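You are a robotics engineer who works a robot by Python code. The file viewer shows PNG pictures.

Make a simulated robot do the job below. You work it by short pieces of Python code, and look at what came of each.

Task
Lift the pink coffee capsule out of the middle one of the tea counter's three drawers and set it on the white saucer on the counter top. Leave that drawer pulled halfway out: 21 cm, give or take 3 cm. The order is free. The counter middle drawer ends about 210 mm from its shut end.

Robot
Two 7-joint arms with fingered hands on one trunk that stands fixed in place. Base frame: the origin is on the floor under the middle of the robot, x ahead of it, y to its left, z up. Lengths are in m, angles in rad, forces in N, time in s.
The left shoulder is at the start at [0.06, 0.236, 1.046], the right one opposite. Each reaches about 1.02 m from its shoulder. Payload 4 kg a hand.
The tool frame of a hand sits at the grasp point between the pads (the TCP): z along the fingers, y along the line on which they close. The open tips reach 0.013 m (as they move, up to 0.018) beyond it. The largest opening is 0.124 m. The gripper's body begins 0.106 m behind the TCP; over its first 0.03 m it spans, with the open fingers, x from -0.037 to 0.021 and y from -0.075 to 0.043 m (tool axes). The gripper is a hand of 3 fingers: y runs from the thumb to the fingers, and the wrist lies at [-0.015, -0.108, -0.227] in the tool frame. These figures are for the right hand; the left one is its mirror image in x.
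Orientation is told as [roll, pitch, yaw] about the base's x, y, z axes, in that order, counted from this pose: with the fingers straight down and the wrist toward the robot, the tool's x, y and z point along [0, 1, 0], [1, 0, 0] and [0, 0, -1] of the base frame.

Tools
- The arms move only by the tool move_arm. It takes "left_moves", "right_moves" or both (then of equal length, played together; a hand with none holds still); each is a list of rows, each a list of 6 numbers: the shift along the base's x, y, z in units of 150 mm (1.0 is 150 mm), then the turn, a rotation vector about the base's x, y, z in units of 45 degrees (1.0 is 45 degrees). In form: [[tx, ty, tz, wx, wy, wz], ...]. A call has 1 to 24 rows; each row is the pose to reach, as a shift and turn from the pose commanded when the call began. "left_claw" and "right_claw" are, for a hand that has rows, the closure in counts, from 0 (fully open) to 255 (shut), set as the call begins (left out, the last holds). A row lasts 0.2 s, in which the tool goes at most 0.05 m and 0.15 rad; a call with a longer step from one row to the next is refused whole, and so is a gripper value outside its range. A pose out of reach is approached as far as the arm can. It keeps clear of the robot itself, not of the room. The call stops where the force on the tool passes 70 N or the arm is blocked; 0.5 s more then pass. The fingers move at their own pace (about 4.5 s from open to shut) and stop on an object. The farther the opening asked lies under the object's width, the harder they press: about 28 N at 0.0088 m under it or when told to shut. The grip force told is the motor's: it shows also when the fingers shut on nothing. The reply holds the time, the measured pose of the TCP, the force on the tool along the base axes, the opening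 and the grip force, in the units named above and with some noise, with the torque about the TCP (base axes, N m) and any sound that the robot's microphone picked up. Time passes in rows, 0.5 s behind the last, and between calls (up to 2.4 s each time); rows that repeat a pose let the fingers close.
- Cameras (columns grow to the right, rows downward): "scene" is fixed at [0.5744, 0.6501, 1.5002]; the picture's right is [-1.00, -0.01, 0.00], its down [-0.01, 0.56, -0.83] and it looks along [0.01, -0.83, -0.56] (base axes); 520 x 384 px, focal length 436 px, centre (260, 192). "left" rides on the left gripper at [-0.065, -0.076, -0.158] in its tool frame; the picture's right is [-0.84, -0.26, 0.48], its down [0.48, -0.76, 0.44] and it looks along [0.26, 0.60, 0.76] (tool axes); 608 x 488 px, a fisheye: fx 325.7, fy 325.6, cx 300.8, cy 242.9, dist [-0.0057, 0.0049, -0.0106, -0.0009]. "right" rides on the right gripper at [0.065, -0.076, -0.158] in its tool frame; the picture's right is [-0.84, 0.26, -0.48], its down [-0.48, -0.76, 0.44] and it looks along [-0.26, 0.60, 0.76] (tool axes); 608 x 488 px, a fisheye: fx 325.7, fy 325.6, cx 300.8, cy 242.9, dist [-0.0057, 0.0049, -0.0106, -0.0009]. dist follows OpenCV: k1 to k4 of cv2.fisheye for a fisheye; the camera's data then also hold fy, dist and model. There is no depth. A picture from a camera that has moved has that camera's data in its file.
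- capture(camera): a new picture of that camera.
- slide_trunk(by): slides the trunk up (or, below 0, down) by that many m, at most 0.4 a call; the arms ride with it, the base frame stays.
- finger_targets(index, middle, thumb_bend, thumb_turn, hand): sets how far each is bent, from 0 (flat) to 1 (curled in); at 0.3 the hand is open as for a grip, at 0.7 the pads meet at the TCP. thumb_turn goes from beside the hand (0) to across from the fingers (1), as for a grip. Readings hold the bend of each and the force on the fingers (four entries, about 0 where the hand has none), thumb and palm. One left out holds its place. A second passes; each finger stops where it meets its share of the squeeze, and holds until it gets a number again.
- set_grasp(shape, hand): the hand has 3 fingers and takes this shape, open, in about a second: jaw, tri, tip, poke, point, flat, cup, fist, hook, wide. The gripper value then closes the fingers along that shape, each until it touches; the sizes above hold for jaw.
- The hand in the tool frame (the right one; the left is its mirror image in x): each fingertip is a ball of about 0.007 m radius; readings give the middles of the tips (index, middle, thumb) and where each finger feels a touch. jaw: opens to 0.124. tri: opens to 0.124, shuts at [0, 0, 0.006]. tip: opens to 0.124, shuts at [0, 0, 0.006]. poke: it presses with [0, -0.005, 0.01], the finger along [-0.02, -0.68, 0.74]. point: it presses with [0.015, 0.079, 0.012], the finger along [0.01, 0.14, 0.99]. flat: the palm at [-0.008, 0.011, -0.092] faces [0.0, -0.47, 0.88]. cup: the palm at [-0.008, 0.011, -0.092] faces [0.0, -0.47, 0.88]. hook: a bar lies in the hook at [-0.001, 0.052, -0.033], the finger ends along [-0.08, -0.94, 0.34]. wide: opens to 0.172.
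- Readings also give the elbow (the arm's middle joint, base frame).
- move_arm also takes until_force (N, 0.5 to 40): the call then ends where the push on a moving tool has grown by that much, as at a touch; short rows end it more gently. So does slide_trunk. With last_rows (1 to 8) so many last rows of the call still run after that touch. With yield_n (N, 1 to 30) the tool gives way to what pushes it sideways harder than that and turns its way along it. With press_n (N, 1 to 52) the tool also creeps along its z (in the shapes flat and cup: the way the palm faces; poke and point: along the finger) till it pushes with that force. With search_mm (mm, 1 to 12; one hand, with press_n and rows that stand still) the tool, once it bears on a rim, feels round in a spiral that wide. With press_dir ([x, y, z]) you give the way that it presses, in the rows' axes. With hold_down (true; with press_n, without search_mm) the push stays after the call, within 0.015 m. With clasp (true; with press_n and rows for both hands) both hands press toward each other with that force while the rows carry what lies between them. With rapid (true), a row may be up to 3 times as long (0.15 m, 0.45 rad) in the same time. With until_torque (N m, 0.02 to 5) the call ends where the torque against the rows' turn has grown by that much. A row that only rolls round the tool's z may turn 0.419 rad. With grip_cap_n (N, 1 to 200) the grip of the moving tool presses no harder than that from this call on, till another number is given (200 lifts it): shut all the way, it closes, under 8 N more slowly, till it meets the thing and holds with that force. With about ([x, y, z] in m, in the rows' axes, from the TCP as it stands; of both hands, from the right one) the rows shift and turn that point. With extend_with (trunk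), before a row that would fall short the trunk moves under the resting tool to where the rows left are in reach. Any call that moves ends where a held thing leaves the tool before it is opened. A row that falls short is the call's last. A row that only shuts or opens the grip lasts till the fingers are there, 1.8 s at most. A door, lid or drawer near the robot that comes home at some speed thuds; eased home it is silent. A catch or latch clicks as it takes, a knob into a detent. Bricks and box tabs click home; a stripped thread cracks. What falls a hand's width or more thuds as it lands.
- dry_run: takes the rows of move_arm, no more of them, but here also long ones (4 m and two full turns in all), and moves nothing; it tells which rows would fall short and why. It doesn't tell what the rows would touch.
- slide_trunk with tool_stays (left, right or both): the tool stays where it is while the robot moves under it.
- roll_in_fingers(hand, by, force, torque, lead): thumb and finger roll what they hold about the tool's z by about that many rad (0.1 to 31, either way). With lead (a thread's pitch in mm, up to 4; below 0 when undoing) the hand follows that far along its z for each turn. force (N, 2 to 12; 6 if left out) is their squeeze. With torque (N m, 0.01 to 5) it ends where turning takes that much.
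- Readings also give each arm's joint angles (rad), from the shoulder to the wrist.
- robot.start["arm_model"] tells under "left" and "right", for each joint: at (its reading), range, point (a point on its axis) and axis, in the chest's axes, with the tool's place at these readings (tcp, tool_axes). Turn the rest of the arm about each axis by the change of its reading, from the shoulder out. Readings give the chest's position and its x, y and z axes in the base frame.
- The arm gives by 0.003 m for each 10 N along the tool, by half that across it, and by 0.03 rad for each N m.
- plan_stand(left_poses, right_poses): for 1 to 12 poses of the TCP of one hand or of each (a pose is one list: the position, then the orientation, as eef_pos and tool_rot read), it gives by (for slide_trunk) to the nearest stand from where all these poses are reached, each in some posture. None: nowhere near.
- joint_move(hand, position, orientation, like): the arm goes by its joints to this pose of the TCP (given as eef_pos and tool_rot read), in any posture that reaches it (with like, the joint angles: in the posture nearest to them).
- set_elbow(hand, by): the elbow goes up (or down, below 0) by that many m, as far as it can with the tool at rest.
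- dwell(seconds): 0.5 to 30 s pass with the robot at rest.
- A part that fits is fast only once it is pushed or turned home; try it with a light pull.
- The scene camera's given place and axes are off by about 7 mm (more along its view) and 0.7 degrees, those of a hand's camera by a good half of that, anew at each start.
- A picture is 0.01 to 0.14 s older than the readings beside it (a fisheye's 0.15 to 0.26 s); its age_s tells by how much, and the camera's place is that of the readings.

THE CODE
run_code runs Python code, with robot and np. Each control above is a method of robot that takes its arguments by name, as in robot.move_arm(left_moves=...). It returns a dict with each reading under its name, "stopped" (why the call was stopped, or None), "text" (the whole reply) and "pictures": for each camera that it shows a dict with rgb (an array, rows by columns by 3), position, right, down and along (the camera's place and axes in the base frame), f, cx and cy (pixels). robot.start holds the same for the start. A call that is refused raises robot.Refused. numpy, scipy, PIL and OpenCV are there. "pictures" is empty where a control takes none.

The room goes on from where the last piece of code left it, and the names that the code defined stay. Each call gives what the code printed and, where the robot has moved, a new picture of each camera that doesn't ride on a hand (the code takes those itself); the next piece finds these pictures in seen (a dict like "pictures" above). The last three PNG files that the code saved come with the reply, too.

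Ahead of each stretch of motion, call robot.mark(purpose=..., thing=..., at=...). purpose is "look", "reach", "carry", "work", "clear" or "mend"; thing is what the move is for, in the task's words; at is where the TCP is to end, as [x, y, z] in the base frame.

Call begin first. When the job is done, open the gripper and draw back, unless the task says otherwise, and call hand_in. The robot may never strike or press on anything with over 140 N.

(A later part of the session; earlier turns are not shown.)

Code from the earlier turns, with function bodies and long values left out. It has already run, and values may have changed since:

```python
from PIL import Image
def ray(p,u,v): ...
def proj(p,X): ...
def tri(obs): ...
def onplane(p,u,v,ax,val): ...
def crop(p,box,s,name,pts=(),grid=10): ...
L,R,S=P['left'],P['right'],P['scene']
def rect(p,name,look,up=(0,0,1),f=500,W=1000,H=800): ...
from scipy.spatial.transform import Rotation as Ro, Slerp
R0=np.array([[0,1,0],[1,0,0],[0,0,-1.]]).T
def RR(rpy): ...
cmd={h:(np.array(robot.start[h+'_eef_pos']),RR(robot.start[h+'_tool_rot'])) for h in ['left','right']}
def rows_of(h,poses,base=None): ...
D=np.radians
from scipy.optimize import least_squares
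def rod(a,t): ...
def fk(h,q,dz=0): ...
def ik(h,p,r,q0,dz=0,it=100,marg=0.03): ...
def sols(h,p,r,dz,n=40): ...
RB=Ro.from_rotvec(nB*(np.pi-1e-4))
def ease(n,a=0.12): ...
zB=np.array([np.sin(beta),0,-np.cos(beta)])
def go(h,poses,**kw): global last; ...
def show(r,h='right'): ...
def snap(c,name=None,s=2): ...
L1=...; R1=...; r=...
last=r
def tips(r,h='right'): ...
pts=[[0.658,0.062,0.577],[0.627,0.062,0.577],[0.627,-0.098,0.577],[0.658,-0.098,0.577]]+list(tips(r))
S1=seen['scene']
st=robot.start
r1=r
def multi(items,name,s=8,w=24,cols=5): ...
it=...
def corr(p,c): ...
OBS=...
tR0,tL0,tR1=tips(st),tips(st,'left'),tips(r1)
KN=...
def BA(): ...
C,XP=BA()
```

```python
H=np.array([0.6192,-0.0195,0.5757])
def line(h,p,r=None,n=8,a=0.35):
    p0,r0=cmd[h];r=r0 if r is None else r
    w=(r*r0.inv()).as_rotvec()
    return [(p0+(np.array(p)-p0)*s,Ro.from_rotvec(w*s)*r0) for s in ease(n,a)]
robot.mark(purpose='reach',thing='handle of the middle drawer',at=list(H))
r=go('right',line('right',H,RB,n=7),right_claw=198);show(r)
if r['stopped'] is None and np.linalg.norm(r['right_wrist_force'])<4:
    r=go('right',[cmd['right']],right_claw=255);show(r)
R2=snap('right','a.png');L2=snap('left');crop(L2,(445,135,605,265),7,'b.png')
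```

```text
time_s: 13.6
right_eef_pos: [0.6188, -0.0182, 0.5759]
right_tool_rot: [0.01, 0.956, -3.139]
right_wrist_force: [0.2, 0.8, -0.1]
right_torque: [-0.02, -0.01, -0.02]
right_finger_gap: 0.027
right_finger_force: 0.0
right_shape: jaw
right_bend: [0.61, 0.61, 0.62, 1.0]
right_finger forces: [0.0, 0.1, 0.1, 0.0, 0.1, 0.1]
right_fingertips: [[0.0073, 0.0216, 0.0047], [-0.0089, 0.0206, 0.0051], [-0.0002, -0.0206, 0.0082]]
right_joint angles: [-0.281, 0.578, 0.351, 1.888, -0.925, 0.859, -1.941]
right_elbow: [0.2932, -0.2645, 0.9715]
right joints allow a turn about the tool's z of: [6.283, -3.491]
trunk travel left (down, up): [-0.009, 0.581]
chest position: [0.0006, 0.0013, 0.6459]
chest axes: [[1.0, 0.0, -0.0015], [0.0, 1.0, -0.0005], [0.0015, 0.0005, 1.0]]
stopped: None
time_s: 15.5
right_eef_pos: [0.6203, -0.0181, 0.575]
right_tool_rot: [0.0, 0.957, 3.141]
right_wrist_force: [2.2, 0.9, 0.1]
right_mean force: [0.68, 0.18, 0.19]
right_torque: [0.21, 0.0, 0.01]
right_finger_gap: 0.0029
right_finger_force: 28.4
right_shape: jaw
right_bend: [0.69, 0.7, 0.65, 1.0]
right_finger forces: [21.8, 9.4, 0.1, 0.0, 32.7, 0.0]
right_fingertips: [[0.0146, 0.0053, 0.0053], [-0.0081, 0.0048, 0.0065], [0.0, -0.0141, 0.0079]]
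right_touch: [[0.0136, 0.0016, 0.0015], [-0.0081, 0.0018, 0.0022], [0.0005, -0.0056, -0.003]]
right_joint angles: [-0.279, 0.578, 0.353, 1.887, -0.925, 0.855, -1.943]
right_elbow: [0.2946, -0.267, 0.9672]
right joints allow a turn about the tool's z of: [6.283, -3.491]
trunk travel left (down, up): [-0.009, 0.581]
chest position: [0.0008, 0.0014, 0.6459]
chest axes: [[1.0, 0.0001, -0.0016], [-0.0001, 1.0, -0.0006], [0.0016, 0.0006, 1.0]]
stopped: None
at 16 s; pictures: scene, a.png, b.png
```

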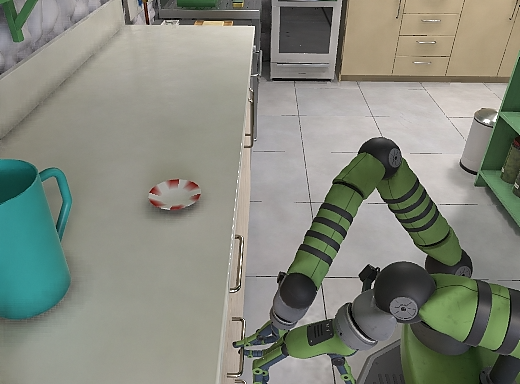

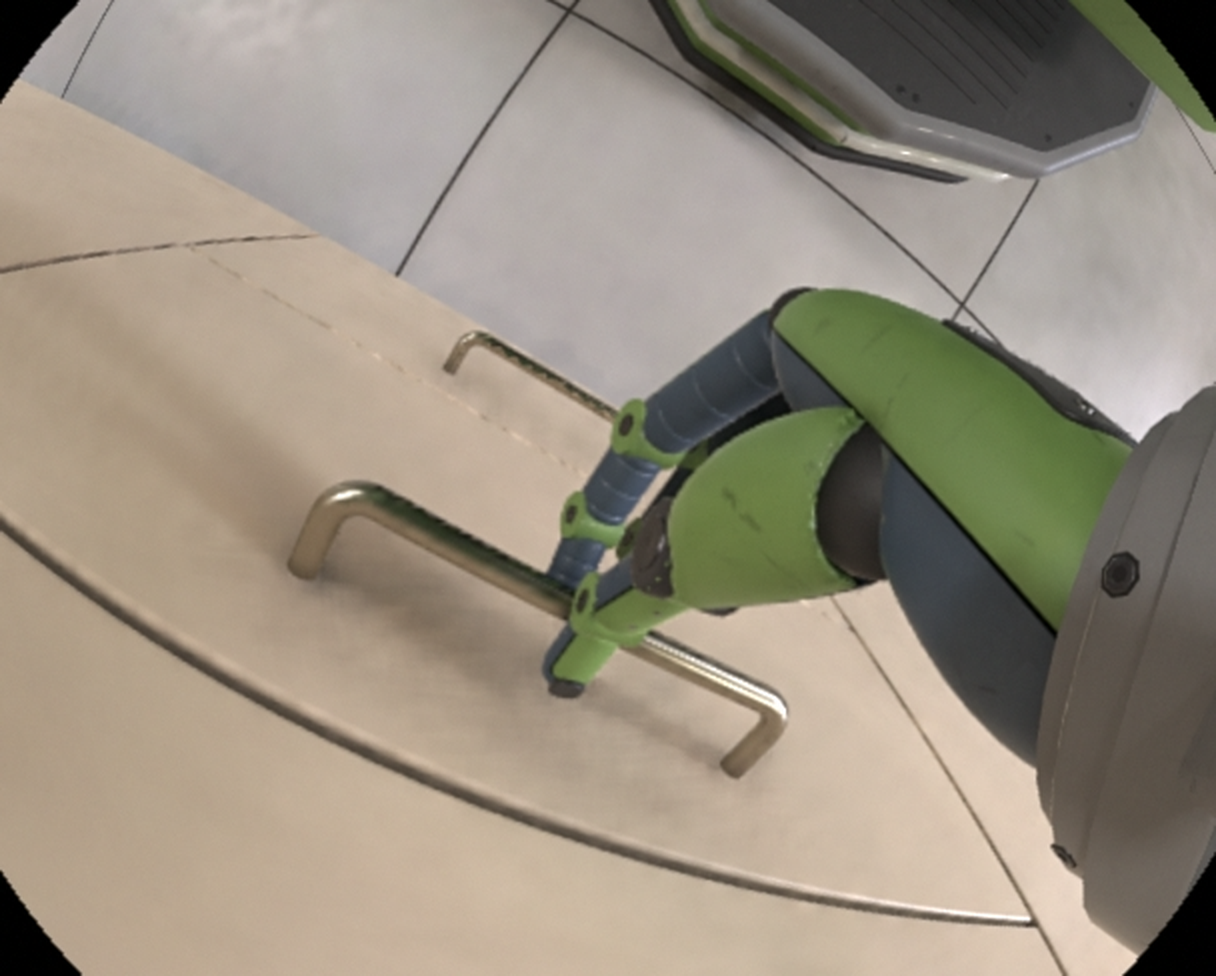

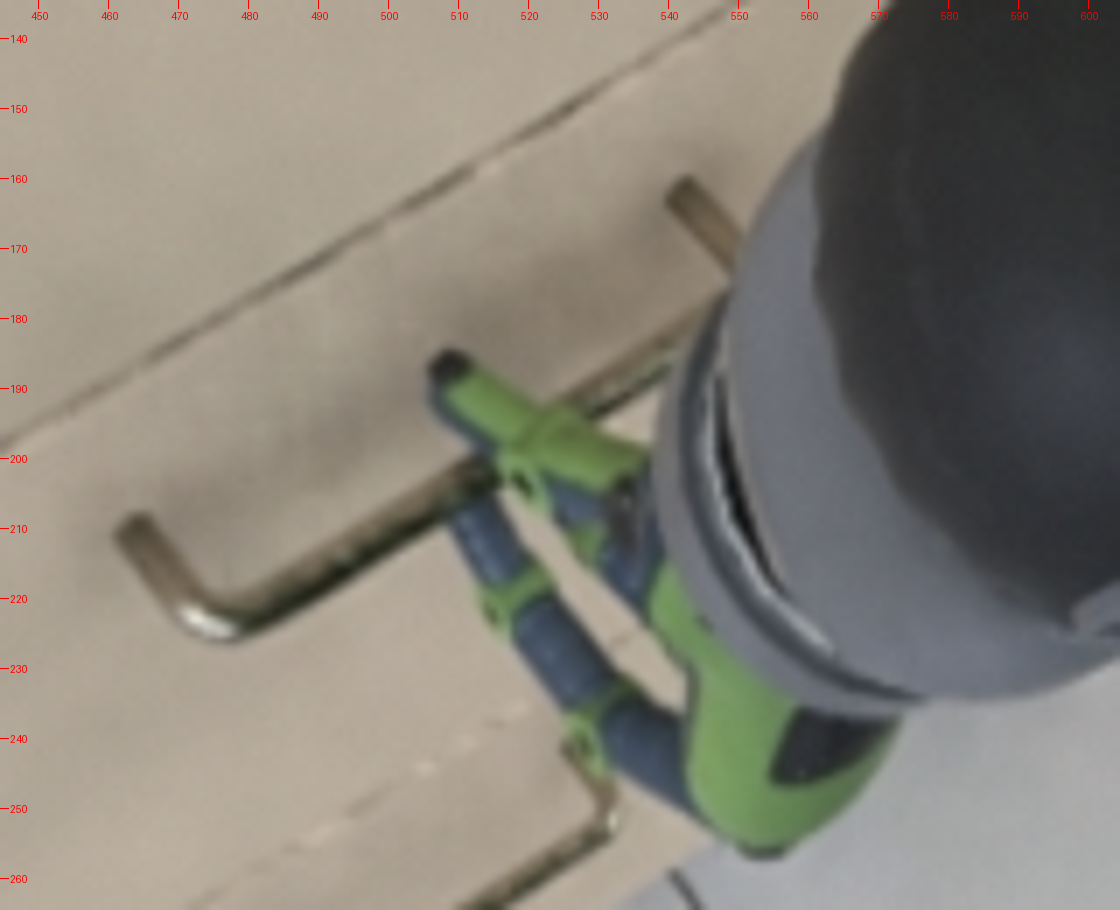

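```python
T=H-[0.21,0,0]
robot.mark(purpose='work',thing='middle drawer',at=list(T))
r=go('right',line('right',T,n=17,a=0.35));show(r)
R3=snap('right','a.png');L3=snap('left','b.png');r3=r
```

```text
time_s: 19.4
right_eef_pos: [0.4098, -0.0204, 0.5766]
right_tool_rot: [0.014, 0.956, -3.133]
right_wrist_force: [3.9, -1.4, 2.9]
right_torque: [-0.08, 0.05, 0.01]
right_finger_gap: 0.0032
right_finger_force: 27.4
right_shape: jaw
right_bend: [0.7, 0.7, 0.67, 1.0]
right_finger forces: [18.1, 11.3, 0.0, 0.1, 32.7, 0.0]
right_fingertips: [[0.0035, 0.0072, 0.0054], [-0.0094, 0.0033, 0.0068], [-0.0007, -0.0106, 0.0081]]
right_touch: [[0.0046, 0.0069, 0.0001], [-0.0092, 0.0055, 0.0012], [0.0017, -0.0022, -0.0055]]
right_joint angles: [-0.468, 0.302, 0.449, 2.386, -0.901, 0.796, -1.543]
right_elbow: [0.1869, -0.285, 1.0213]
right joints allow a turn about the tool's z of: [0.698, -2.443]
trunk travel left (down, up): [-0.009, 0.581]
chest position: [0.0004, 0.0013, 0.6459]
chest axes: [[1.0, 0.0, -0.001], [0.0, 1.0, -0.0004], [0.001, 0.0004, 1.0]]
stopped: None
at 19 s; pictures: scene, a.png, b.png
```

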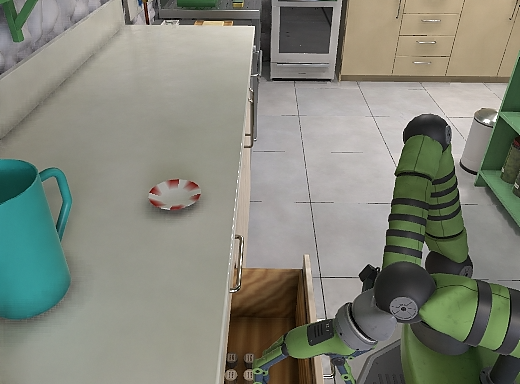

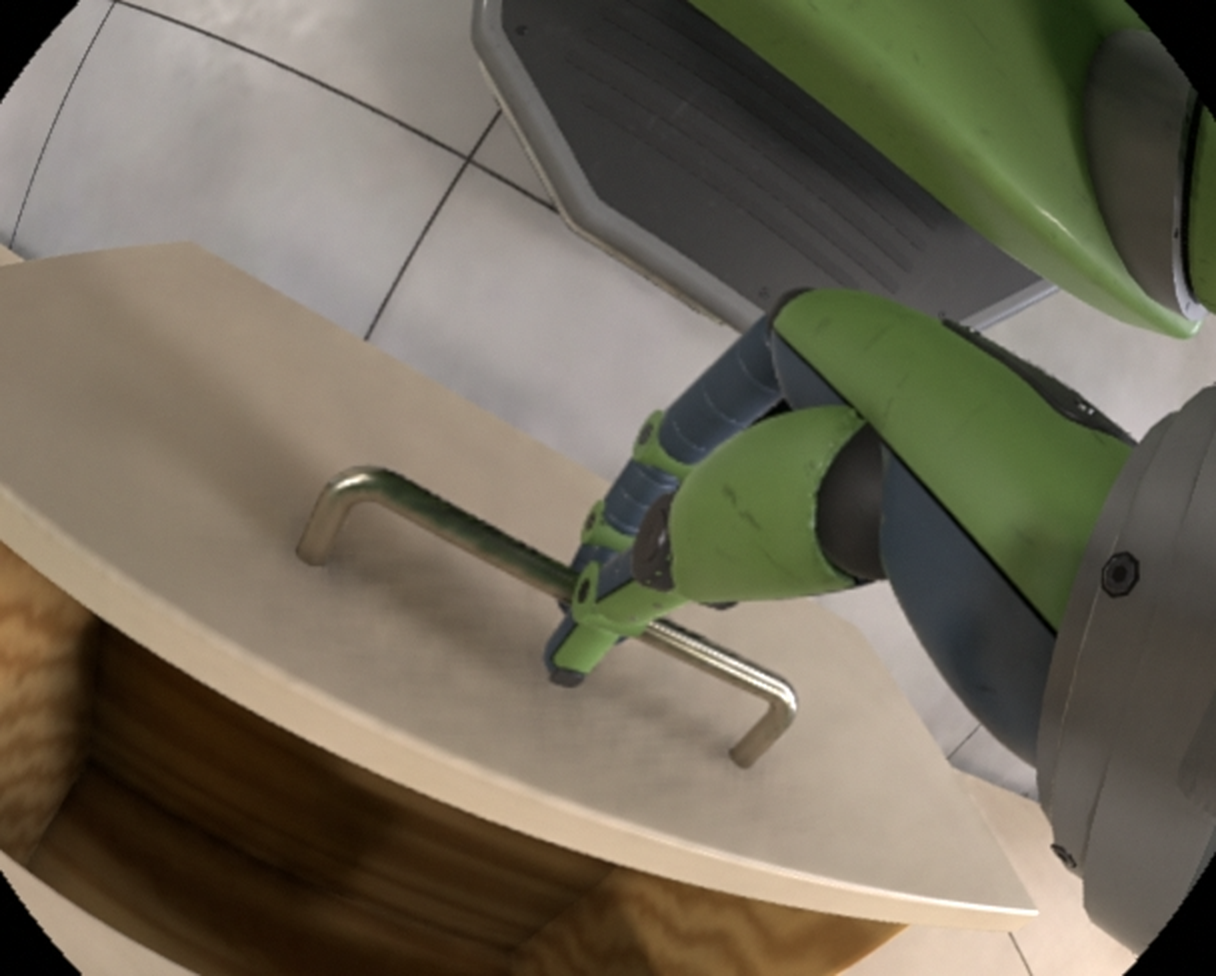

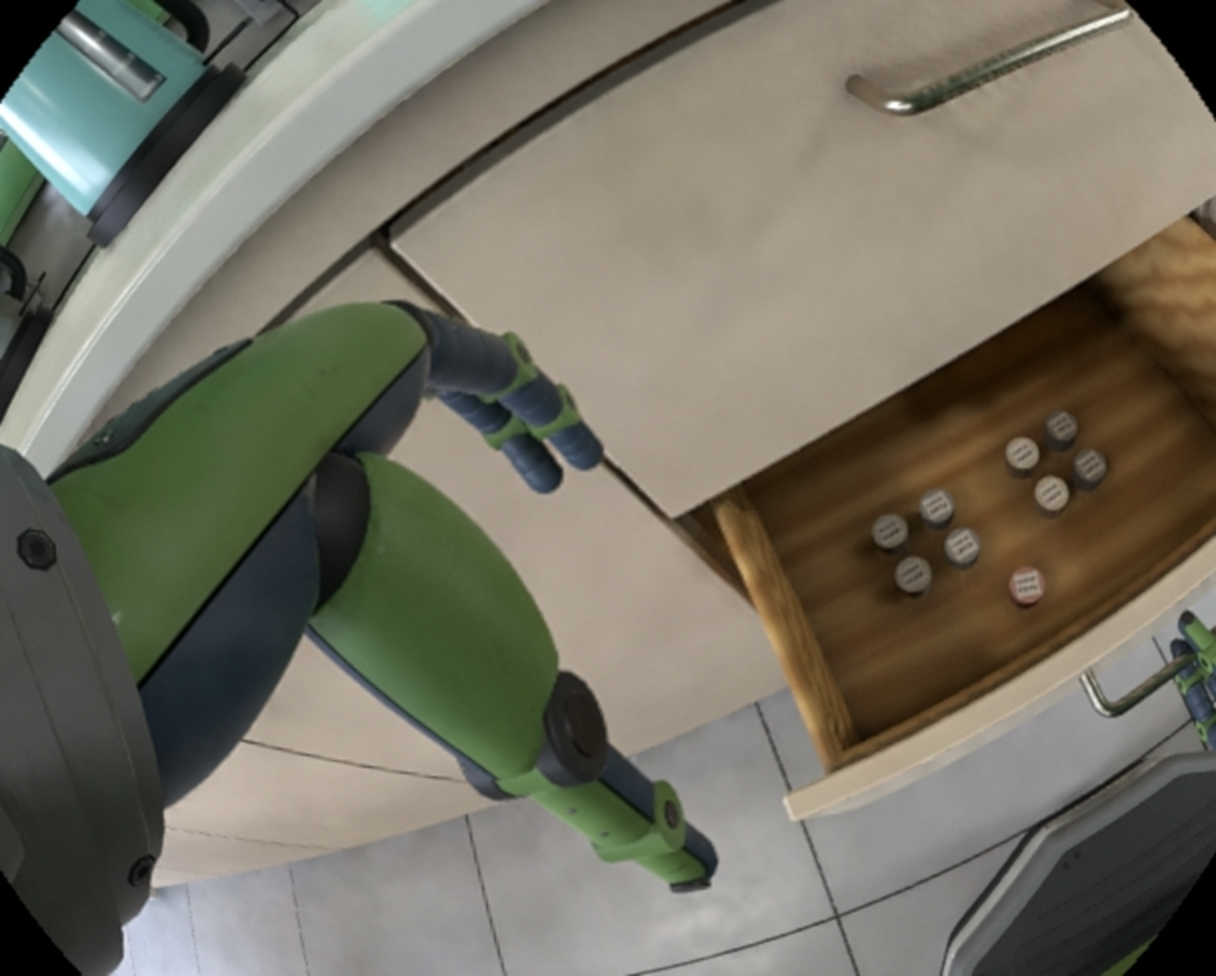

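```python
def avg(c,n=6):
    ps=[robot.capture(camera=c)['pictures'][c] for i in range(n)]
    p=dict(ps[-1]);p['rgb']=np.mean([q['rgb'] for q in ps],0).astype('u1')
    for k in ['position','right','down','along']: p[k]=np.mean([q[k] for q in ps],0)
    p['cam']={'left':0,'right':1,'scene':2}[c];return p
L3=avg('left');S3=avg('scene');R3=avg('right')
cc=lambda p:corr(p,C[p['cam']])
crop(L3,(420,190,580,320),8,'a.png')
crop(S3,(210,245,345,384),8,'b.png')
print(L3['position'],R3['position'])
```

```text
[0.418 0.174 1.002] [ 0.324 -0.082  0.732]
at 19 s; pictures: a.png, b.png
```

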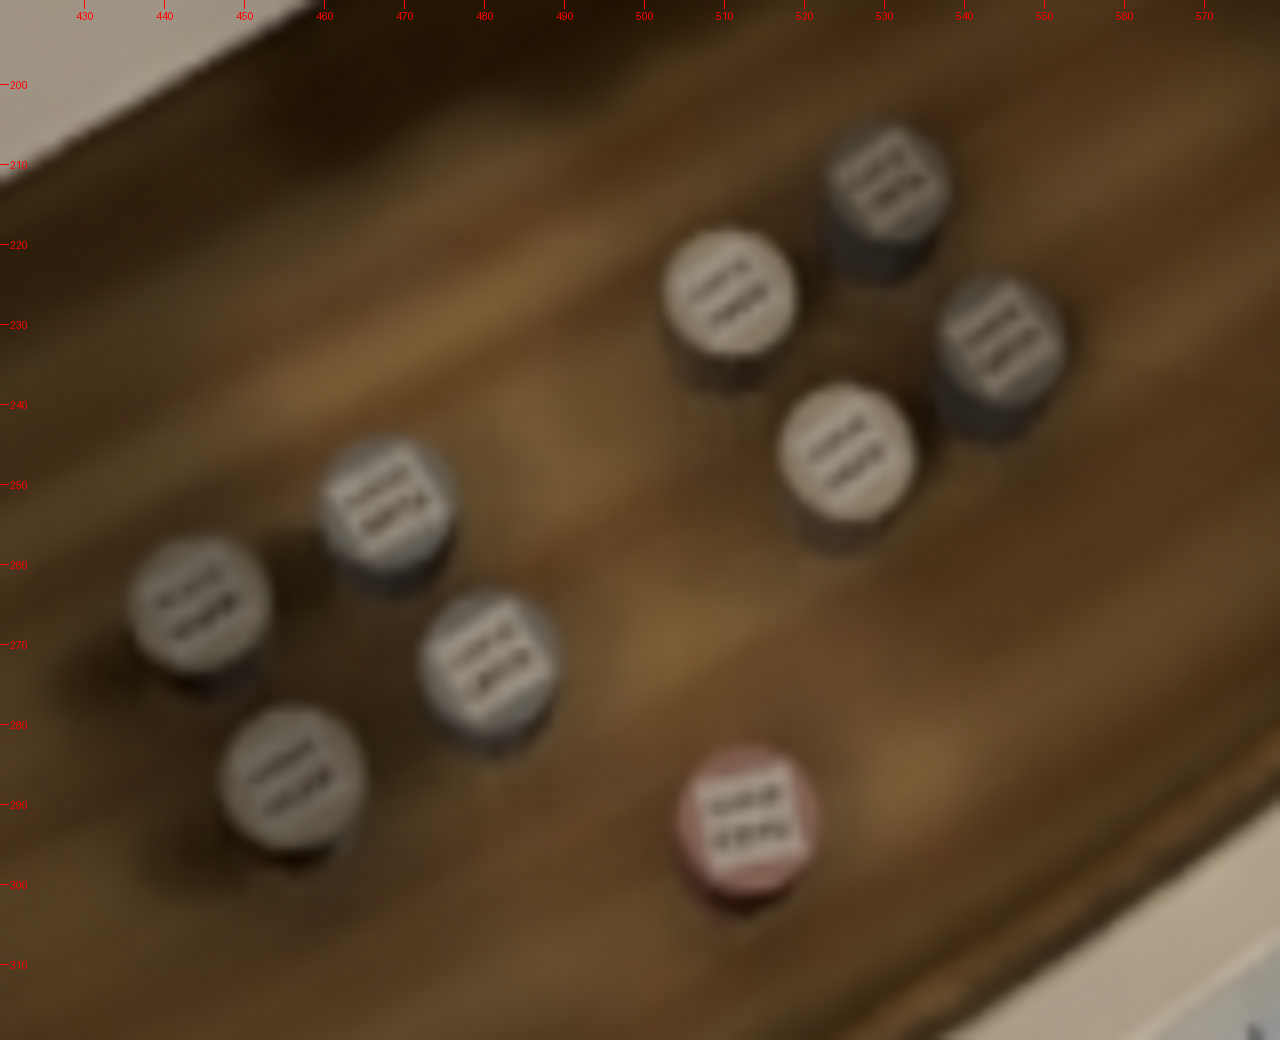

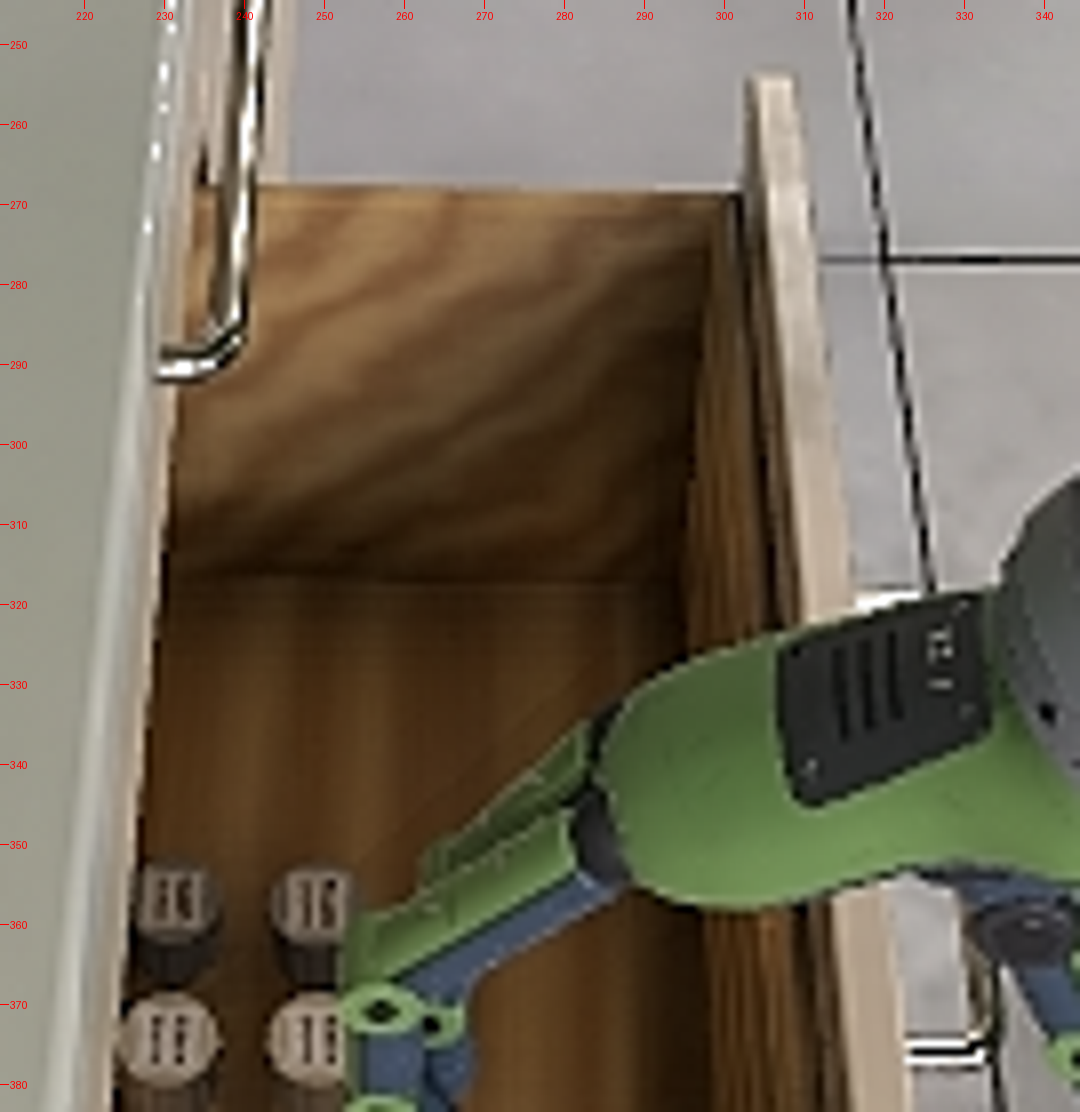

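```python
l,s_,r_=cc(L3),cc(S3),cc(R3)
for a,b in [((530.4,212.3),(231.5,357.3)),((544.7,232),(248.8,357.6)),((510.7,226),(230.5,374.5)),((525.4,245.9),(249.3,374.7))]:
    print(tri([(l,*a),(s_,*b)]))
for z in [0.41,0.42,0.43,0.44]:
    print(z,[onplane(l,u,v,2,z) for u,v in [(513,292),(480.7,272.3),(467.8,252.5),(456,286.7),(444.5,265),(525.4,245.9),(510.7,226)]],
      np.linalg.norm(onplane(l,504,292,2,z)-onplane(l,522,292,2,z)))
print('handle foot',tri([(l,543,338),(r_,371,378)]),onplane(r_,155,277,2,0.576),onplane(r_,371,378,2,0.576))
print('front top corners',onplane(s_,303.3,253.8,2,0.626),onplane(s_,308.7,253.8,2,0.626),onplane(l,391,399,2,0.626),onplane(l,395,410,2,0.626),onplane(r_,519,456,2,0.626))
print('box',tri([(s_,294.5,317.5),(l,607,215)]),onplane(s_,299,271,2,0.59),onplane(s_,294.5,317.5,2,0.39),onplane(l,427,372,2,0.59),onplane(l,414,386,2,0.59))
```

```text
(array([ 0.656, -0.1  ,  0.41 ]), [0.001, 0.001])
(array([ 0.607, -0.101,  0.406]), [0.0001, 0.0001])
(array([ 0.655, -0.046,  0.409]), [0.0005, 0.0005])
(array([ 0.604, -0.048,  0.408]), [0.0008, 0.0008])
0.41 [array([0.541, 0.023, 0.41 ]), array([0.607, 0.057, 0.41 ]), array([0.654, 0.059, 0.41 ]), array([0.606, 0.112, 0.41 ]), array([0.656, 0.111, 0.41 ]), array([ 0.604, -0.048,  0.41 ]), array([ 0.655, -0.046,  0.41 ])] 0.03500357124637427
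0.42 [array([0.539, 0.025, 0.42 ]), array([0.603, 0.059, 0.42 ]), array([0.65 , 0.061, 0.42 ]), array([0.603, 0.113, 0.42 ]), array([0.652, 0.112, 0.42 ]), array([ 0.601, -0.044,  0.42 ]), array([ 0.651, -0.043,  0.42 ])] 0.03442048808486017
0.43 [array([0.537, 0.028, 0.43 ]), array([0.6  , 0.061, 0.43 ]), array([0.647, 0.062, 0.43 ]), array([0.6  , 0.114, 0.43 ]), array([0.648, 0.113, 0.43 ]), array([ 0.598, -0.04 ,  0.43 ]), array([ 0.647, -0.039,  0.43 ])] 0.03378549984830774
0.44 [array([0.535, 0.03 , 0.44 ]), array([0.597, 0.063, 0.44 ]), array([0.643, 0.064, 0.44 ]), array([0.597, 0.115, 0.44 ]), array([0.644, 0.114, 0.44 ]), array([ 0.595, -0.037,  0.44 ]), array([ 0.643, -0.035,  0.44 ])] 0.033202409551115405
handle foot (array([0.434, 0.059, 0.576]), [0.0005, 0.0005]) [ 0.436 -0.1    0.576] [0.434 0.059 0.576]
front top corners [ 0.454 -0.296  0.626] [ 0.438 -0.297  0.626] [0.451 0.257 0.626] [0.437 0.258 0.626] [0.435 0.249 0.626]
box (array([ 0.496, -0.063,  0.649]), [0.0134, 0.0134]) [ 0.466 -0.263  0.59 ] [ 0.469 -0.259  0.39 ] [0.467 0.211 0.59 ] [0.458 0.232 0.59 ]
at 19 s; pictures: none, as the robot has not moved
```

```python
def T2B(r,h,pts):
    pts=np.array(pts,float).copy()
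    if h=='left': pts[:,0]*=-1
    return np.array(r[h+'_eef_pos'])+(RR(r[h+'_tool_rot']).as_matrix()@R0@pts.T).T
W=np.array([-0.015,-0.108,-0.227]);A=np.array([0,0.603,0.798]);CAM=np.array([0.065,-0.076,-0.158])
key=[W,W+A*0.05,W+A*0.1,CAM]
S1['cam']=2
crop(S3,(290,240,470,370),7,'a.png',[proj(s_,x) for x in T2B(r3,'left',key)])
crop(S1,(255,200,395,340),8,'b.png',[proj(s_,x) for x in T2B(r1,'right',key)])
for h,rr in [('left',r3),('right',r1)]:
    print([round(float((x-s_['position'])@s_['along']/435.5*1000),2) for x in T2B(rr,h,key)],'mm/px')
Image.fromarray(L2['rgb']).resize((1216,976),Image.LANCZOS).save('c.png')
```

```text
[1.29, 1.34, 1.39, 1.53] mm/px
[2.06, 2.12, 2.18, 2.3] mm/px
at 19 s; pictures: a.png, b.png, c.png
```

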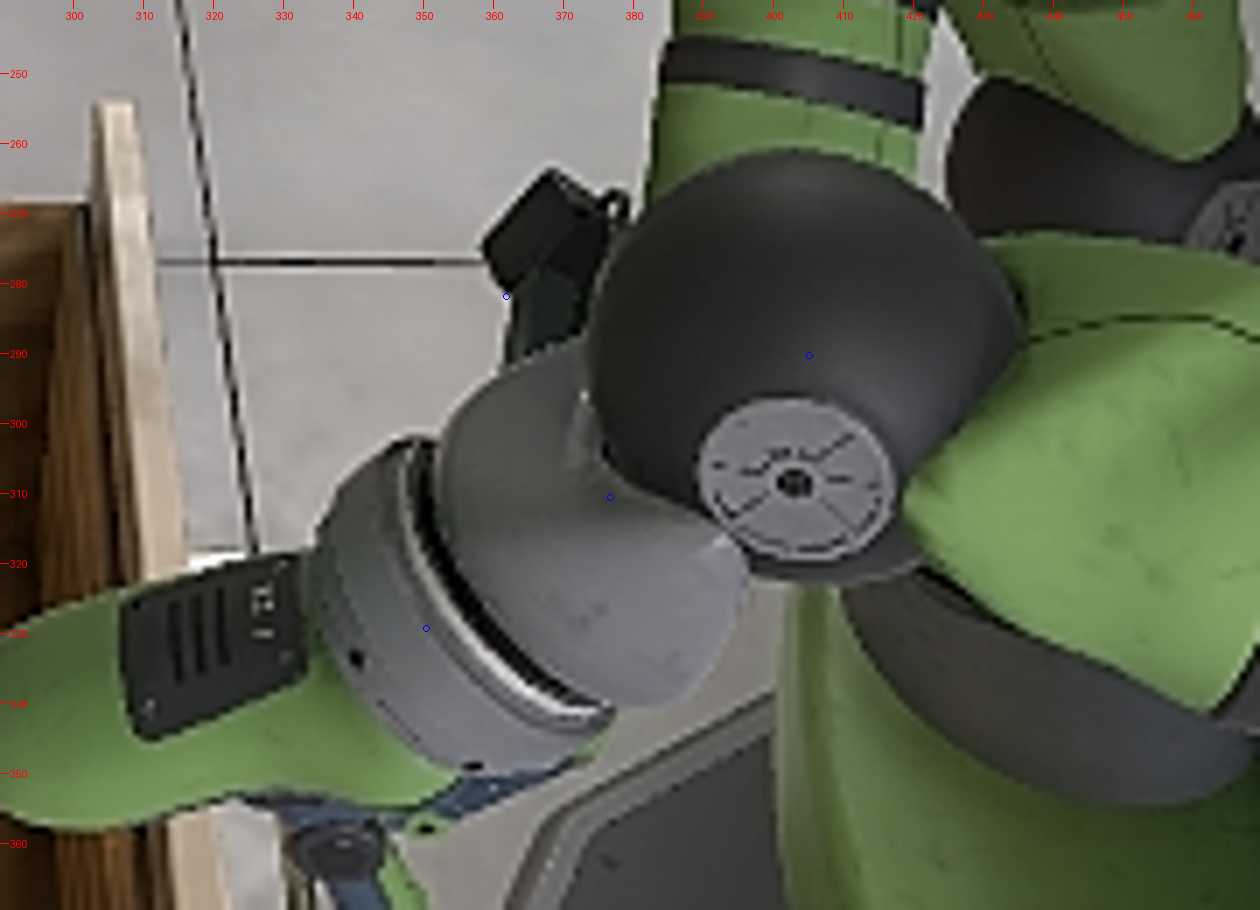

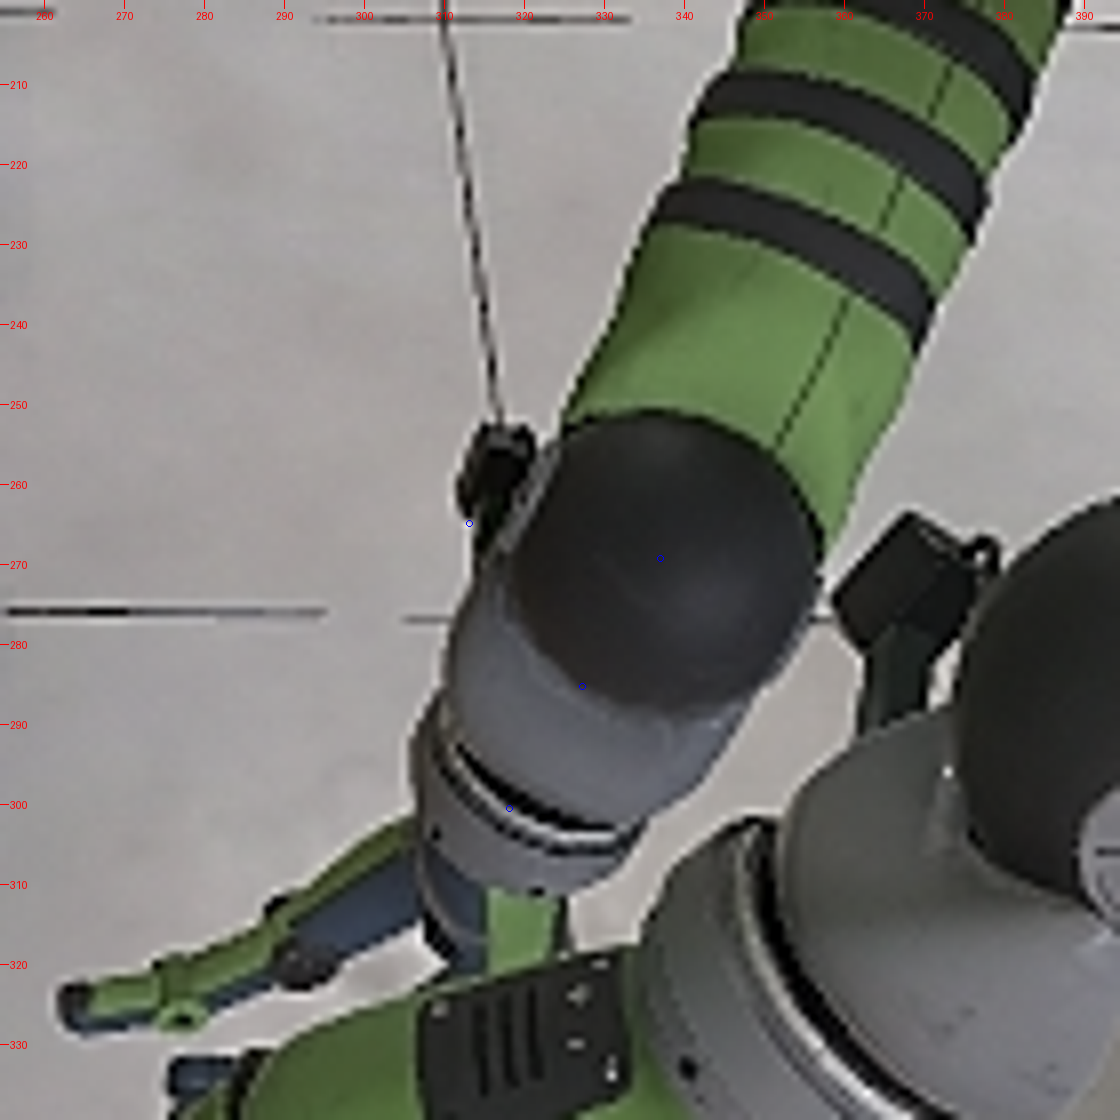

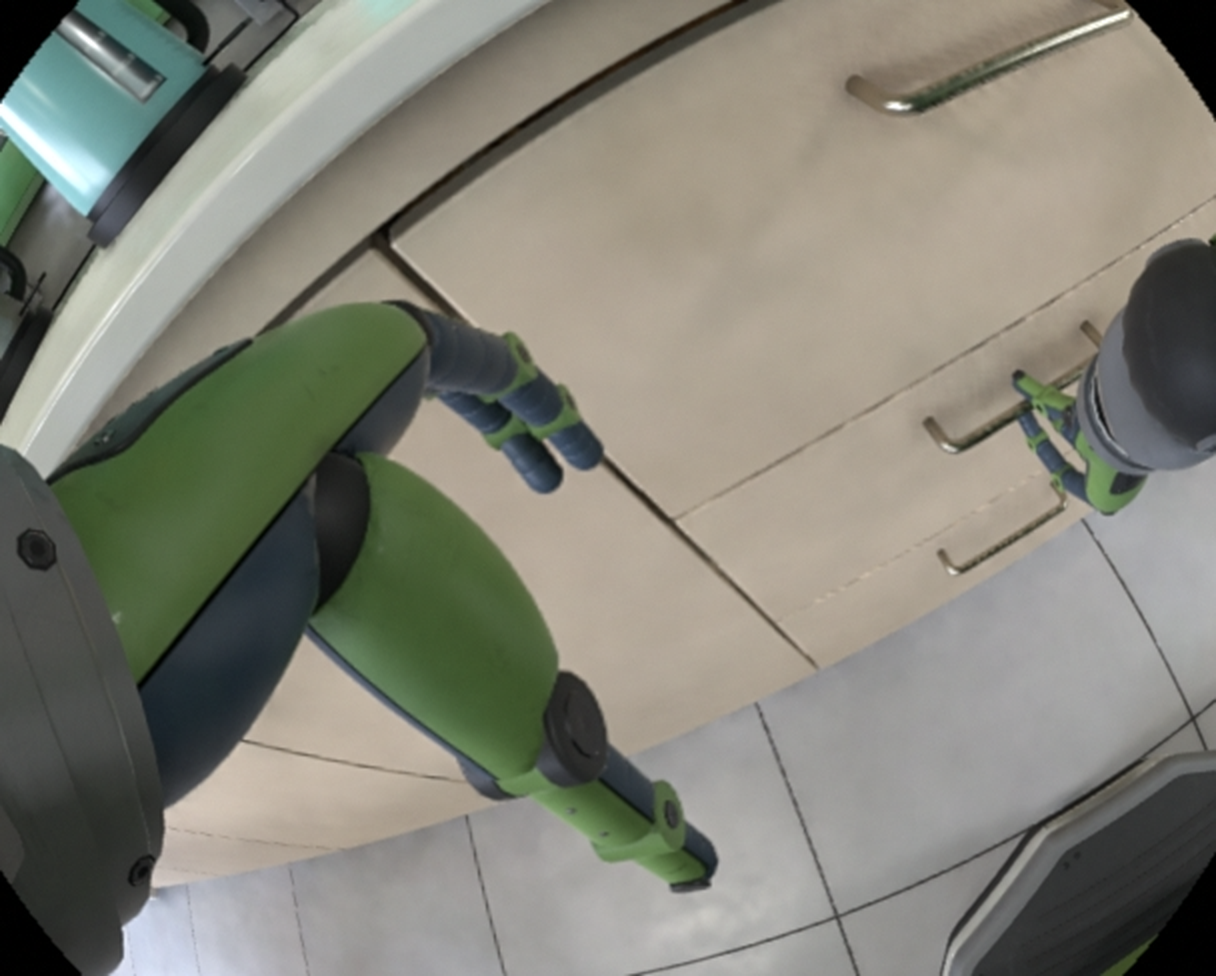

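```python
def B2T(r,h,X): return (RR(r[h+'_tool_rot']).as_matrix()@R0).T@(np.array(X)-r[h+'_eef_pos'])
l1=cc(L1);r1c=cc(R1)
for n,a,b in [('tip',(544.5,198),(265,325.5)),('j2',(560,213),(277,324)),('j1',(582,226),(291,316.5))]:
    print(n,B2T(r1,'right',onplane(l1,*a,1,-0.019)),B2T(r1,'right',onplane(s_,*b,1,-0.019)))
AL=np.array([-0.26,0.6,0.76])
def hand_spheres(gap):
    S_=[];N=[]
    def add(n,p,r):S_.append(np.r_[p,r]);N.append(n)
    def seg(n,a,b,ra,rb,k=3):
        for t in np.linspace(0,1,k): add(n,np.array(a)*(1-t)+np.array(b)*t,ra*(1-t)+rb*t)
    add('wrist',W,0.046);seg('flange',W+0.035*A,W+0.1*A,0.04,0.04)
    add('cam',CAM-0.012*AL,0.019);add('cam',CAM-0.028*AL,0.01)
    for x in (-0.012,0.008): seg('palm',[x,-0.036,-0.131],[x,0.034,-0.101],0.018,0.016,4)
    ty=gap/2+0.007;ph=np.arcsin((ty-0.038)/0.109)-np.arcsin(0.031/0.109)
    def rot(y,z):
        d=np.array([y-0.038,z+0.0996]);return [0.038+d[0]*np.cos(ph)+d[1]*np.sin(ph),-0.0996-d[0]*np.sin(ph)+d[1]*np.cos(ph)]
    for x in (-0.01,0.009):
        seg('finger',[x*1.3,0.038,-0.0996],[x]+rot(0.08,-0.052),0.011,0.01,4);seg('finger',[x]+rot(0.08,-0.052),[x]+rot(0.081,-0.0155),0.01,0.009)
        seg('ftip',[x]+rot(0.081,-0.0155),[x*0.9,ty,0.0055],0.008,0.007)
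    j2=[0,-ty+0.007,-0.021];j1=[0.003,-0.02-0.32*ty,-0.063]
    seg('thumb',[0.005,-0.025,-0.11],j1,0.02,0.014,3);seg('thumb',j1,j2,0.014,0.01,4);seg('ttip',j2,[0,-ty,0.007],0.009,0.0075)
    return np.array(S_),N
BOX={'front':([0.436,-0.298,0.35],[0.454,0.26,0.627]),'fwall':([0.454,-0.275,0.37],[0.469,0.235,0.60]),
'bar':([0.3995,-0.104,0.5715],[0.4085,0.065,0.580]),'sideR':([0.454,-0.275,0.37],[0.9,-0.25,0.6]),'sideL':([0.454,0.21,0.37],[0.9,0.235,0.6]),
'cab':([0.651,-2,0.6],[1.3,2,0.95]),'tophandle':([0.615,-0.104,0.849],[0.651,0.065,0.861]),'counter':([0.631,-2,0.94],[1.3,2,0.975])}
for i,(x,y) in enumerate([(0.607,0.057),(0.654,0.059),(0.606,0.112),(0.604,-0.048),(0.655,-0.046),(0.606,-0.1)]): BOX['cap%d'%i]=([x-.018,y-.018,0.38],[x+.018,y+.018,0.41])
def clear(p,r,gap,h='right',elbow=None,skip=(),top=3):
    Sp,N=hand_spheres(gap);Sp=Sp.copy();N=list(N)
    if h=='left':Sp[:,0]*=-1
    X=np.array(p)+(r.as_matrix()@R0@Sp[:,:3].T).T;rad=Sp[:,3]
    if elbow is not None:
        ts=np.linspace(0.1,1,10)[:,None];X=np.r_[X,X[0]*(1-ts)+np.array(elbow)*ts];rad=np.r_[rad,[0.048]*10];N+=['fore']*10
    out=[]
    for n,(lo,hi) in BOX.items():
        if n in skip: continue
        d=np.maximum(np.array(lo)-X,X-np.array(hi));dd=np.linalg.norm(np.maximum(d,0),axis=1)+np.minimum(d.max(1),0)-rad
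        i=dd.argmin();out.append((round(float(dd[i]),4),n,N[i]))
    return sorted(out)[:top]
def ori(psi,al,tau): return Ro.from_euler('xyz',[D(tau),-D(al),D(psi)])
G=np.array([0.541,0.023,0.405])
for h in ['right','left']:
    res=[]
    for psi in range(60,150,5):
        for al in (0,10):
            for tau in range(-14,15,2):
                res.append((clear(G,ori(psi,al,tau),0.06,h),psi,al,tau))
    res.sort(key=lambda a:-a[0][0][0])
    print(h)
    for a in res[:10]: print(a)
```

```text
tip [-0.    -0.025  0.012] [-0.    -0.026  0.008]
j2 [ 0.    -0.014 -0.017] [ 0.    -0.015 -0.018]
j1 [ 0.    -0.014 -0.059] [ 0.    -0.019 -0.06 ]
right
([(0.0186, 'fwall', 'finger'), (0.0194, 'cab', 'wrist'), (0.0274, 'cap3', 'ttip')], 120, 10, -12)
([(0.0176, 'cab', 'wrist'), (0.0184, 'fwall', 'finger'), (0.026, 'cap3', 'ttip')], 120, 0, -6)
([(0.0169, 'fwall', 'cam'), (0.0176, 'cab', 'wrist'), (0.0288, 'cap3', 'ttip')], 115, 10, -8)
([(0.016, 'fwall', 'cam'), (0.0191, 'cab', 'wrist'), (0.0275, 'cap3', 'ttip')], 115, 0, -4)
([(0.016, 'fwall', 'cam'), (0.0245, 'cab', 'wrist'), (0.0259, 'cap3', 'ttip')], 120, 0, -8)
([(0.0149, 'cab', 'wrist'), (0.0158, 'fwall', 'cam'), (0.0307, 'cap3', 'ttip')], 110, 10, -4)
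([(0.0144, 'fwall', 'cam'), (0.0263, 'cab', 'wrist'), (0.0273, 'cap3', 'ttip')], 120, 10, -14)
([(0.0139, 'cab', 'wrist'), (0.0144, 'fwall', 'cam'), (0.0294, 'front', 'cam')], 105, 0, 2)
([(0.0138, 'cab', 'wrist'), (0.0141, 'fwall', 'finger'), (0.0268, 'cap3', 'ttip')], 125, 10, -14)
([(0.0133, 'fwall', 'cam'), (0.0143, 'cab', 'wrist'), (0.0183, 'cap0', 'finger')], 80, 0, 14)
left
([(0.0346, 'cab', 'wrist'), (0.0349, 'cap0', 'finger'), (0.0352, 'cap3', 'thumb')], 95, 10, 8)
([(0.0339, 'cab', 'cam'), (0.0351, 'cap0', 'finger'), (0.0359, 'cap3', 'thumb')], 95, 10, 6)
([(0.0327, 'cab', 'cam'), (0.0337, 'fwall', 'flange'), (0.0354, 'cap0', 'finger')], 95, 10, 4)
([(0.0306, 'cap0', 'finger'), (0.0325, 'fwall', 'flange'), (0.0338, 'cap2', 'finger')], 90, 10, 6)
([(0.0304, 'cap0', 'finger'), (0.0335, 'cap2', 'finger'), (0.0374, 'cap3', 'thumb')], 90, 10, 8)
([(0.0303, 'cab', 'cam'), (0.0343, 'cap3', 'thumb'), (0.0399, 'cap0', 'ftip')], 100, 10, 4)
([(0.0301, 'cap0', 'finger'), (0.0333, 'cap2', 'finger'), (0.0364, 'cap3', 'thumb')], 90, 10, 10)
([(0.03, 'cab', 'wrist'), (0.0337, 'cap3', 'thumb'), (0.0397, 'cap0', 'finger')], 100, 10, 6)
([(0.0299, 'cap0', 'finger'), (0.0315, 'cab', 'wrist'), (0.033, 'cap2', 'finger')], 90, 10, 12)
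([(0.0289, 'cab', 'cam'), (0.0348, 'cap3', 'thumb'), (0.0349, 'fwall', 'flange')], 100, 10, 2)
at 19 s; pictures: none, as the robot has not moved
```

```python
from scipy.interpolate import BSpline
def bsp(keys,n,a=0.25,wr=0.2):
    r0=keys[0][1]
    V=np.array([np.r_[p,(r*r0.inv()).as_rotvec()] for p,r in keys]);m=len(V);k=min(3,m-1)
    t=np.r_[[0]*k,np.linspace(0,1,m-k+1),[1]*k]
    Y=BSpline(t,V,k)(np.linspace(0,1,800));d=np.diff(Y,axis=0)
    s=np.r_[0,np.cumsum(np.sqrt((d[:,:3]**2).sum(1)+wr**2*(d[:,3:]**2).sum(1)))];s/=s[-1]
    Z=np.array([np.interp(ease(n,a),s,Y[:,i]) for i in range(6)]).T
    return [(z[:3],Ro.from_rotvec(z[3:])*r0) for z in Z]
def mix(a,b,t): return Ro.from_rotvec((b*a.inv()).as_rotvec()*t)*a
def check(path,gaps,q,dz,skip=()):
    pp,rp=cmd['right']
    for (p,rr),g in zip(path,gaps):
        q,e=ik('right',p,rr,q,dz);el=fk('right',q,dz)[2][3]
        print(p,'step %.3f %.2f'%(np.linalg.norm(p-pp),(rr*rp.inv()).magnitude()),q.round(2),round(e,3),clear(p,rr,g,elbow=el,top=2,skip=skip));pp,rp=p,rr
    return q
RG=ori(119,10,-11)
p0=cmd['right'][0]
keys=[(p0,RB),(p0-0.03*zB,RB),([0.375,-0.015,0.65],mix(RB,RG,0.12)),([0.44,0.0,0.72],mix(RB,RG,0.4)),([0.535,0.018,0.68],mix(RB,RG,0.7)),([0.545,0.023,0.58],mix(RB,RG,0.9)),([0.541,0.023,0.53],RG),([0.541,0.023,0.465],RG)]
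path=bsp(keys,24,a=0.25)
check(path,np.minimum(0.062,0.028+0.0055*np.arange(1,25)),np.array(last['right_joint angles']),-0.4)
print(robot.dry_run(right_moves=rows_of('right',path[1:]+[(G,RG)]))['text'])
```

```text
[ 0.407 -0.019  0.577] step 0.003 0.00 [-0.47  0.3   0.45  2.4  -0.9   0.78 -1.54] 0.0 [(0.0021, 'front', 'ttip'), (0.0099, 'bar', 'ftip')]
[ 0.401 -0.019  0.582] step 0.008 0.00 [-0.47  0.28  0.46  2.4  -0.88  0.79 -1.55] 0.0 [(0.0063, 'front', 'ttip'), (0.0096, 'bar', 'ftip')]
[ 0.393 -0.019  0.592] step 0.013 0.01 [-0.47  0.25  0.48  2.4  -0.82  0.81 -1.57] 0.0 [(0.0125, 'front', 'ttip'), (0.0127, 'bar', 'ftip')]
[ 0.387 -0.018  0.607] step 0.017 0.04 [-0.46  0.21  0.51  2.37 -0.73  0.84 -1.62] 0.0 [(0.0171, 'front', 'ttip'), (0.0204, 'bar', 'ftip')]
[ 0.384 -0.016  0.627] step 0.020 0.06 [-0.43  0.18  0.53  2.33 -0.62  0.88 -1.69] 0.0 [(0.0254, 'front', 'ttip'), (0.0292, 'bar', 'ftip')]
[ 0.389 -0.013  0.649] step 0.022 0.09 [-0.4   0.16  0.53  2.25 -0.5   0.93 -1.76] 0.0 [(0.0401, 'front', 'ttip'), (0.0421, 'bar', 'ftip')]
[ 0.399 -0.01   0.67 ] step 0.024 0.10 [-0.37  0.16  0.53  2.17 -0.4   0.98 -1.82] 0.0 [(0.0525, 'front', 'ftip'), (0.0566, 'bar', 'ftip')]
[ 0.414 -0.006  0.686] step 0.023 0.11 [-0.33  0.18  0.52  2.07 -0.31  1.03 -1.86] 0.0 [(0.0477, 'front', 'ftip'), (0.0711, 'bar', 'ftip')]
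[ 0.432 -0.002  0.698] step 0.022 0.11 [-0.3   0.21  0.5   1.98 -0.24  1.07 -1.87] 0.0 [(0.0469, 'front', 'ftip'), (0.0792, 'fwall', 'ftip')]
[0.453 0.002 0.703] step 0.022 0.11 [-0.27  0.26  0.49  1.9  -0.17  1.1  -1.88] 0.0 [(0.0455, 'front', 'ftip'), (0.0766, 'fwall', 'ftip')]
[0.475 0.006 0.7  ] step 0.022 0.11 [-0.24  0.31  0.47  1.82 -0.11  1.11 -1.89] 0.0 [(0.0447, 'front', 'ftip'), (0.0722, 'fwall', 'ftip')]
[0.495 0.011 0.692] step 0.023 0.11 [-0.21  0.37  0.46  1.76 -0.06  1.11 -1.89] 0.0 [(0.0406, 'front', 'ftip'), (0.0662, 'fwall', 'ftip')]
[0.514 0.014 0.678] step 0.023 0.10 [-0.17  0.43  0.45  1.72 -0.    1.1  -1.89] 0.0 [(0.0355, 'front', 'finger'), (0.0571, 'fwall', 'ftip')]
[0.528 0.017 0.659] step 0.024 0.10 [-0.14  0.48  0.44  1.69  0.05  1.07 -1.89] 0.0 [(0.0307, 'front', 'finger'), (0.0331, 'tophandle', 'wrist')]
[0.536 0.02  0.636] step 0.025 0.09 [-0.1   0.52  0.44  1.69  0.1   1.03 -1.9 ] 0.0 [(0.0082, 'tophandle', 'wrist'), (0.0307, 'front', 'finger')]
[0.541 0.021 0.61 ] step 0.026 0.08 [-0.06  0.56  0.44  1.71  0.15  0.98 -1.92] 0.0 [(-0.001, 'tophandle', 'wrist'), (0.0241, 'fwall', 'finger')]
[0.542 0.022 0.583] step 0.027 0.08 [-0.01  0.6   0.44  1.73  0.2   0.93 -1.94] 0.0 [(0.0132, 'tophandle', 'wrist'), (0.0199, 'fwall', 'finger')]
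[0.542 0.023 0.556] step 0.027 0.07 [ 0.03  0.65  0.45  1.76  0.25  0.88 -1.97] 0.0 [(0.0166, 'fwall', 'finger'), (0.0212, 'cab', 'wrist')]
[0.542 0.023 0.529] step 0.027 0.05 [ 0.06  0.69  0.45  1.78  0.28  0.84 -2.  ] 0.0 [(0.0185, 'fwall', 'finger'), (0.0193, 'cab', 'wrist')]
[0.541 0.023 0.506] step 0.023 0.02 [ 0.08  0.73  0.45  1.79  0.29  0.8  -2.03] 0.0 [(0.0187, 'cab', 'wrist'), (0.0193, 'fwall', 'finger')]
[0.541 0.023 0.488] step 0.018 0.01 [ 0.1   0.76  0.45  1.8   0.29  0.77 -2.05] 0.0 [(0.0185, 'cab', 'wrist'), (0.0196, 'fwall', 'finger')]
[0.541 0.023 0.475] step 0.013 0.00 [ 0.1   0.78  0.44  1.8   0.29  0.75 -2.06] 0.0 [(0.0185, 'cab', 'wrist'), (0.0197, 'fwall', 'finger')]
[0.541 0.023 0.468] step 0.008 0.00 [ 0.11  0.79  0.44  1.8   0.28  0.74 -2.07] 0.0 [(0.0184, 'cab', 'wrist'), (0.0191, 'fwall', 'cam')]
[0.541 0.023 0.465] step 0.003 0.00 [ 0.11  0.8   0.44  1.8   0.28  0.74 -2.08] 0.0 [(0.0184, 'cab', 'wrist'), (0.0191, 'fwall', 'cam')]
every row is in reach
right fingertips at the last pose, as now bent (base frame): [[0.535, 0.029, 0.401], [0.548, 0.033, 0.402], [0.547, 0.017, 0.395]]
at 19 s; pictures: scene
```

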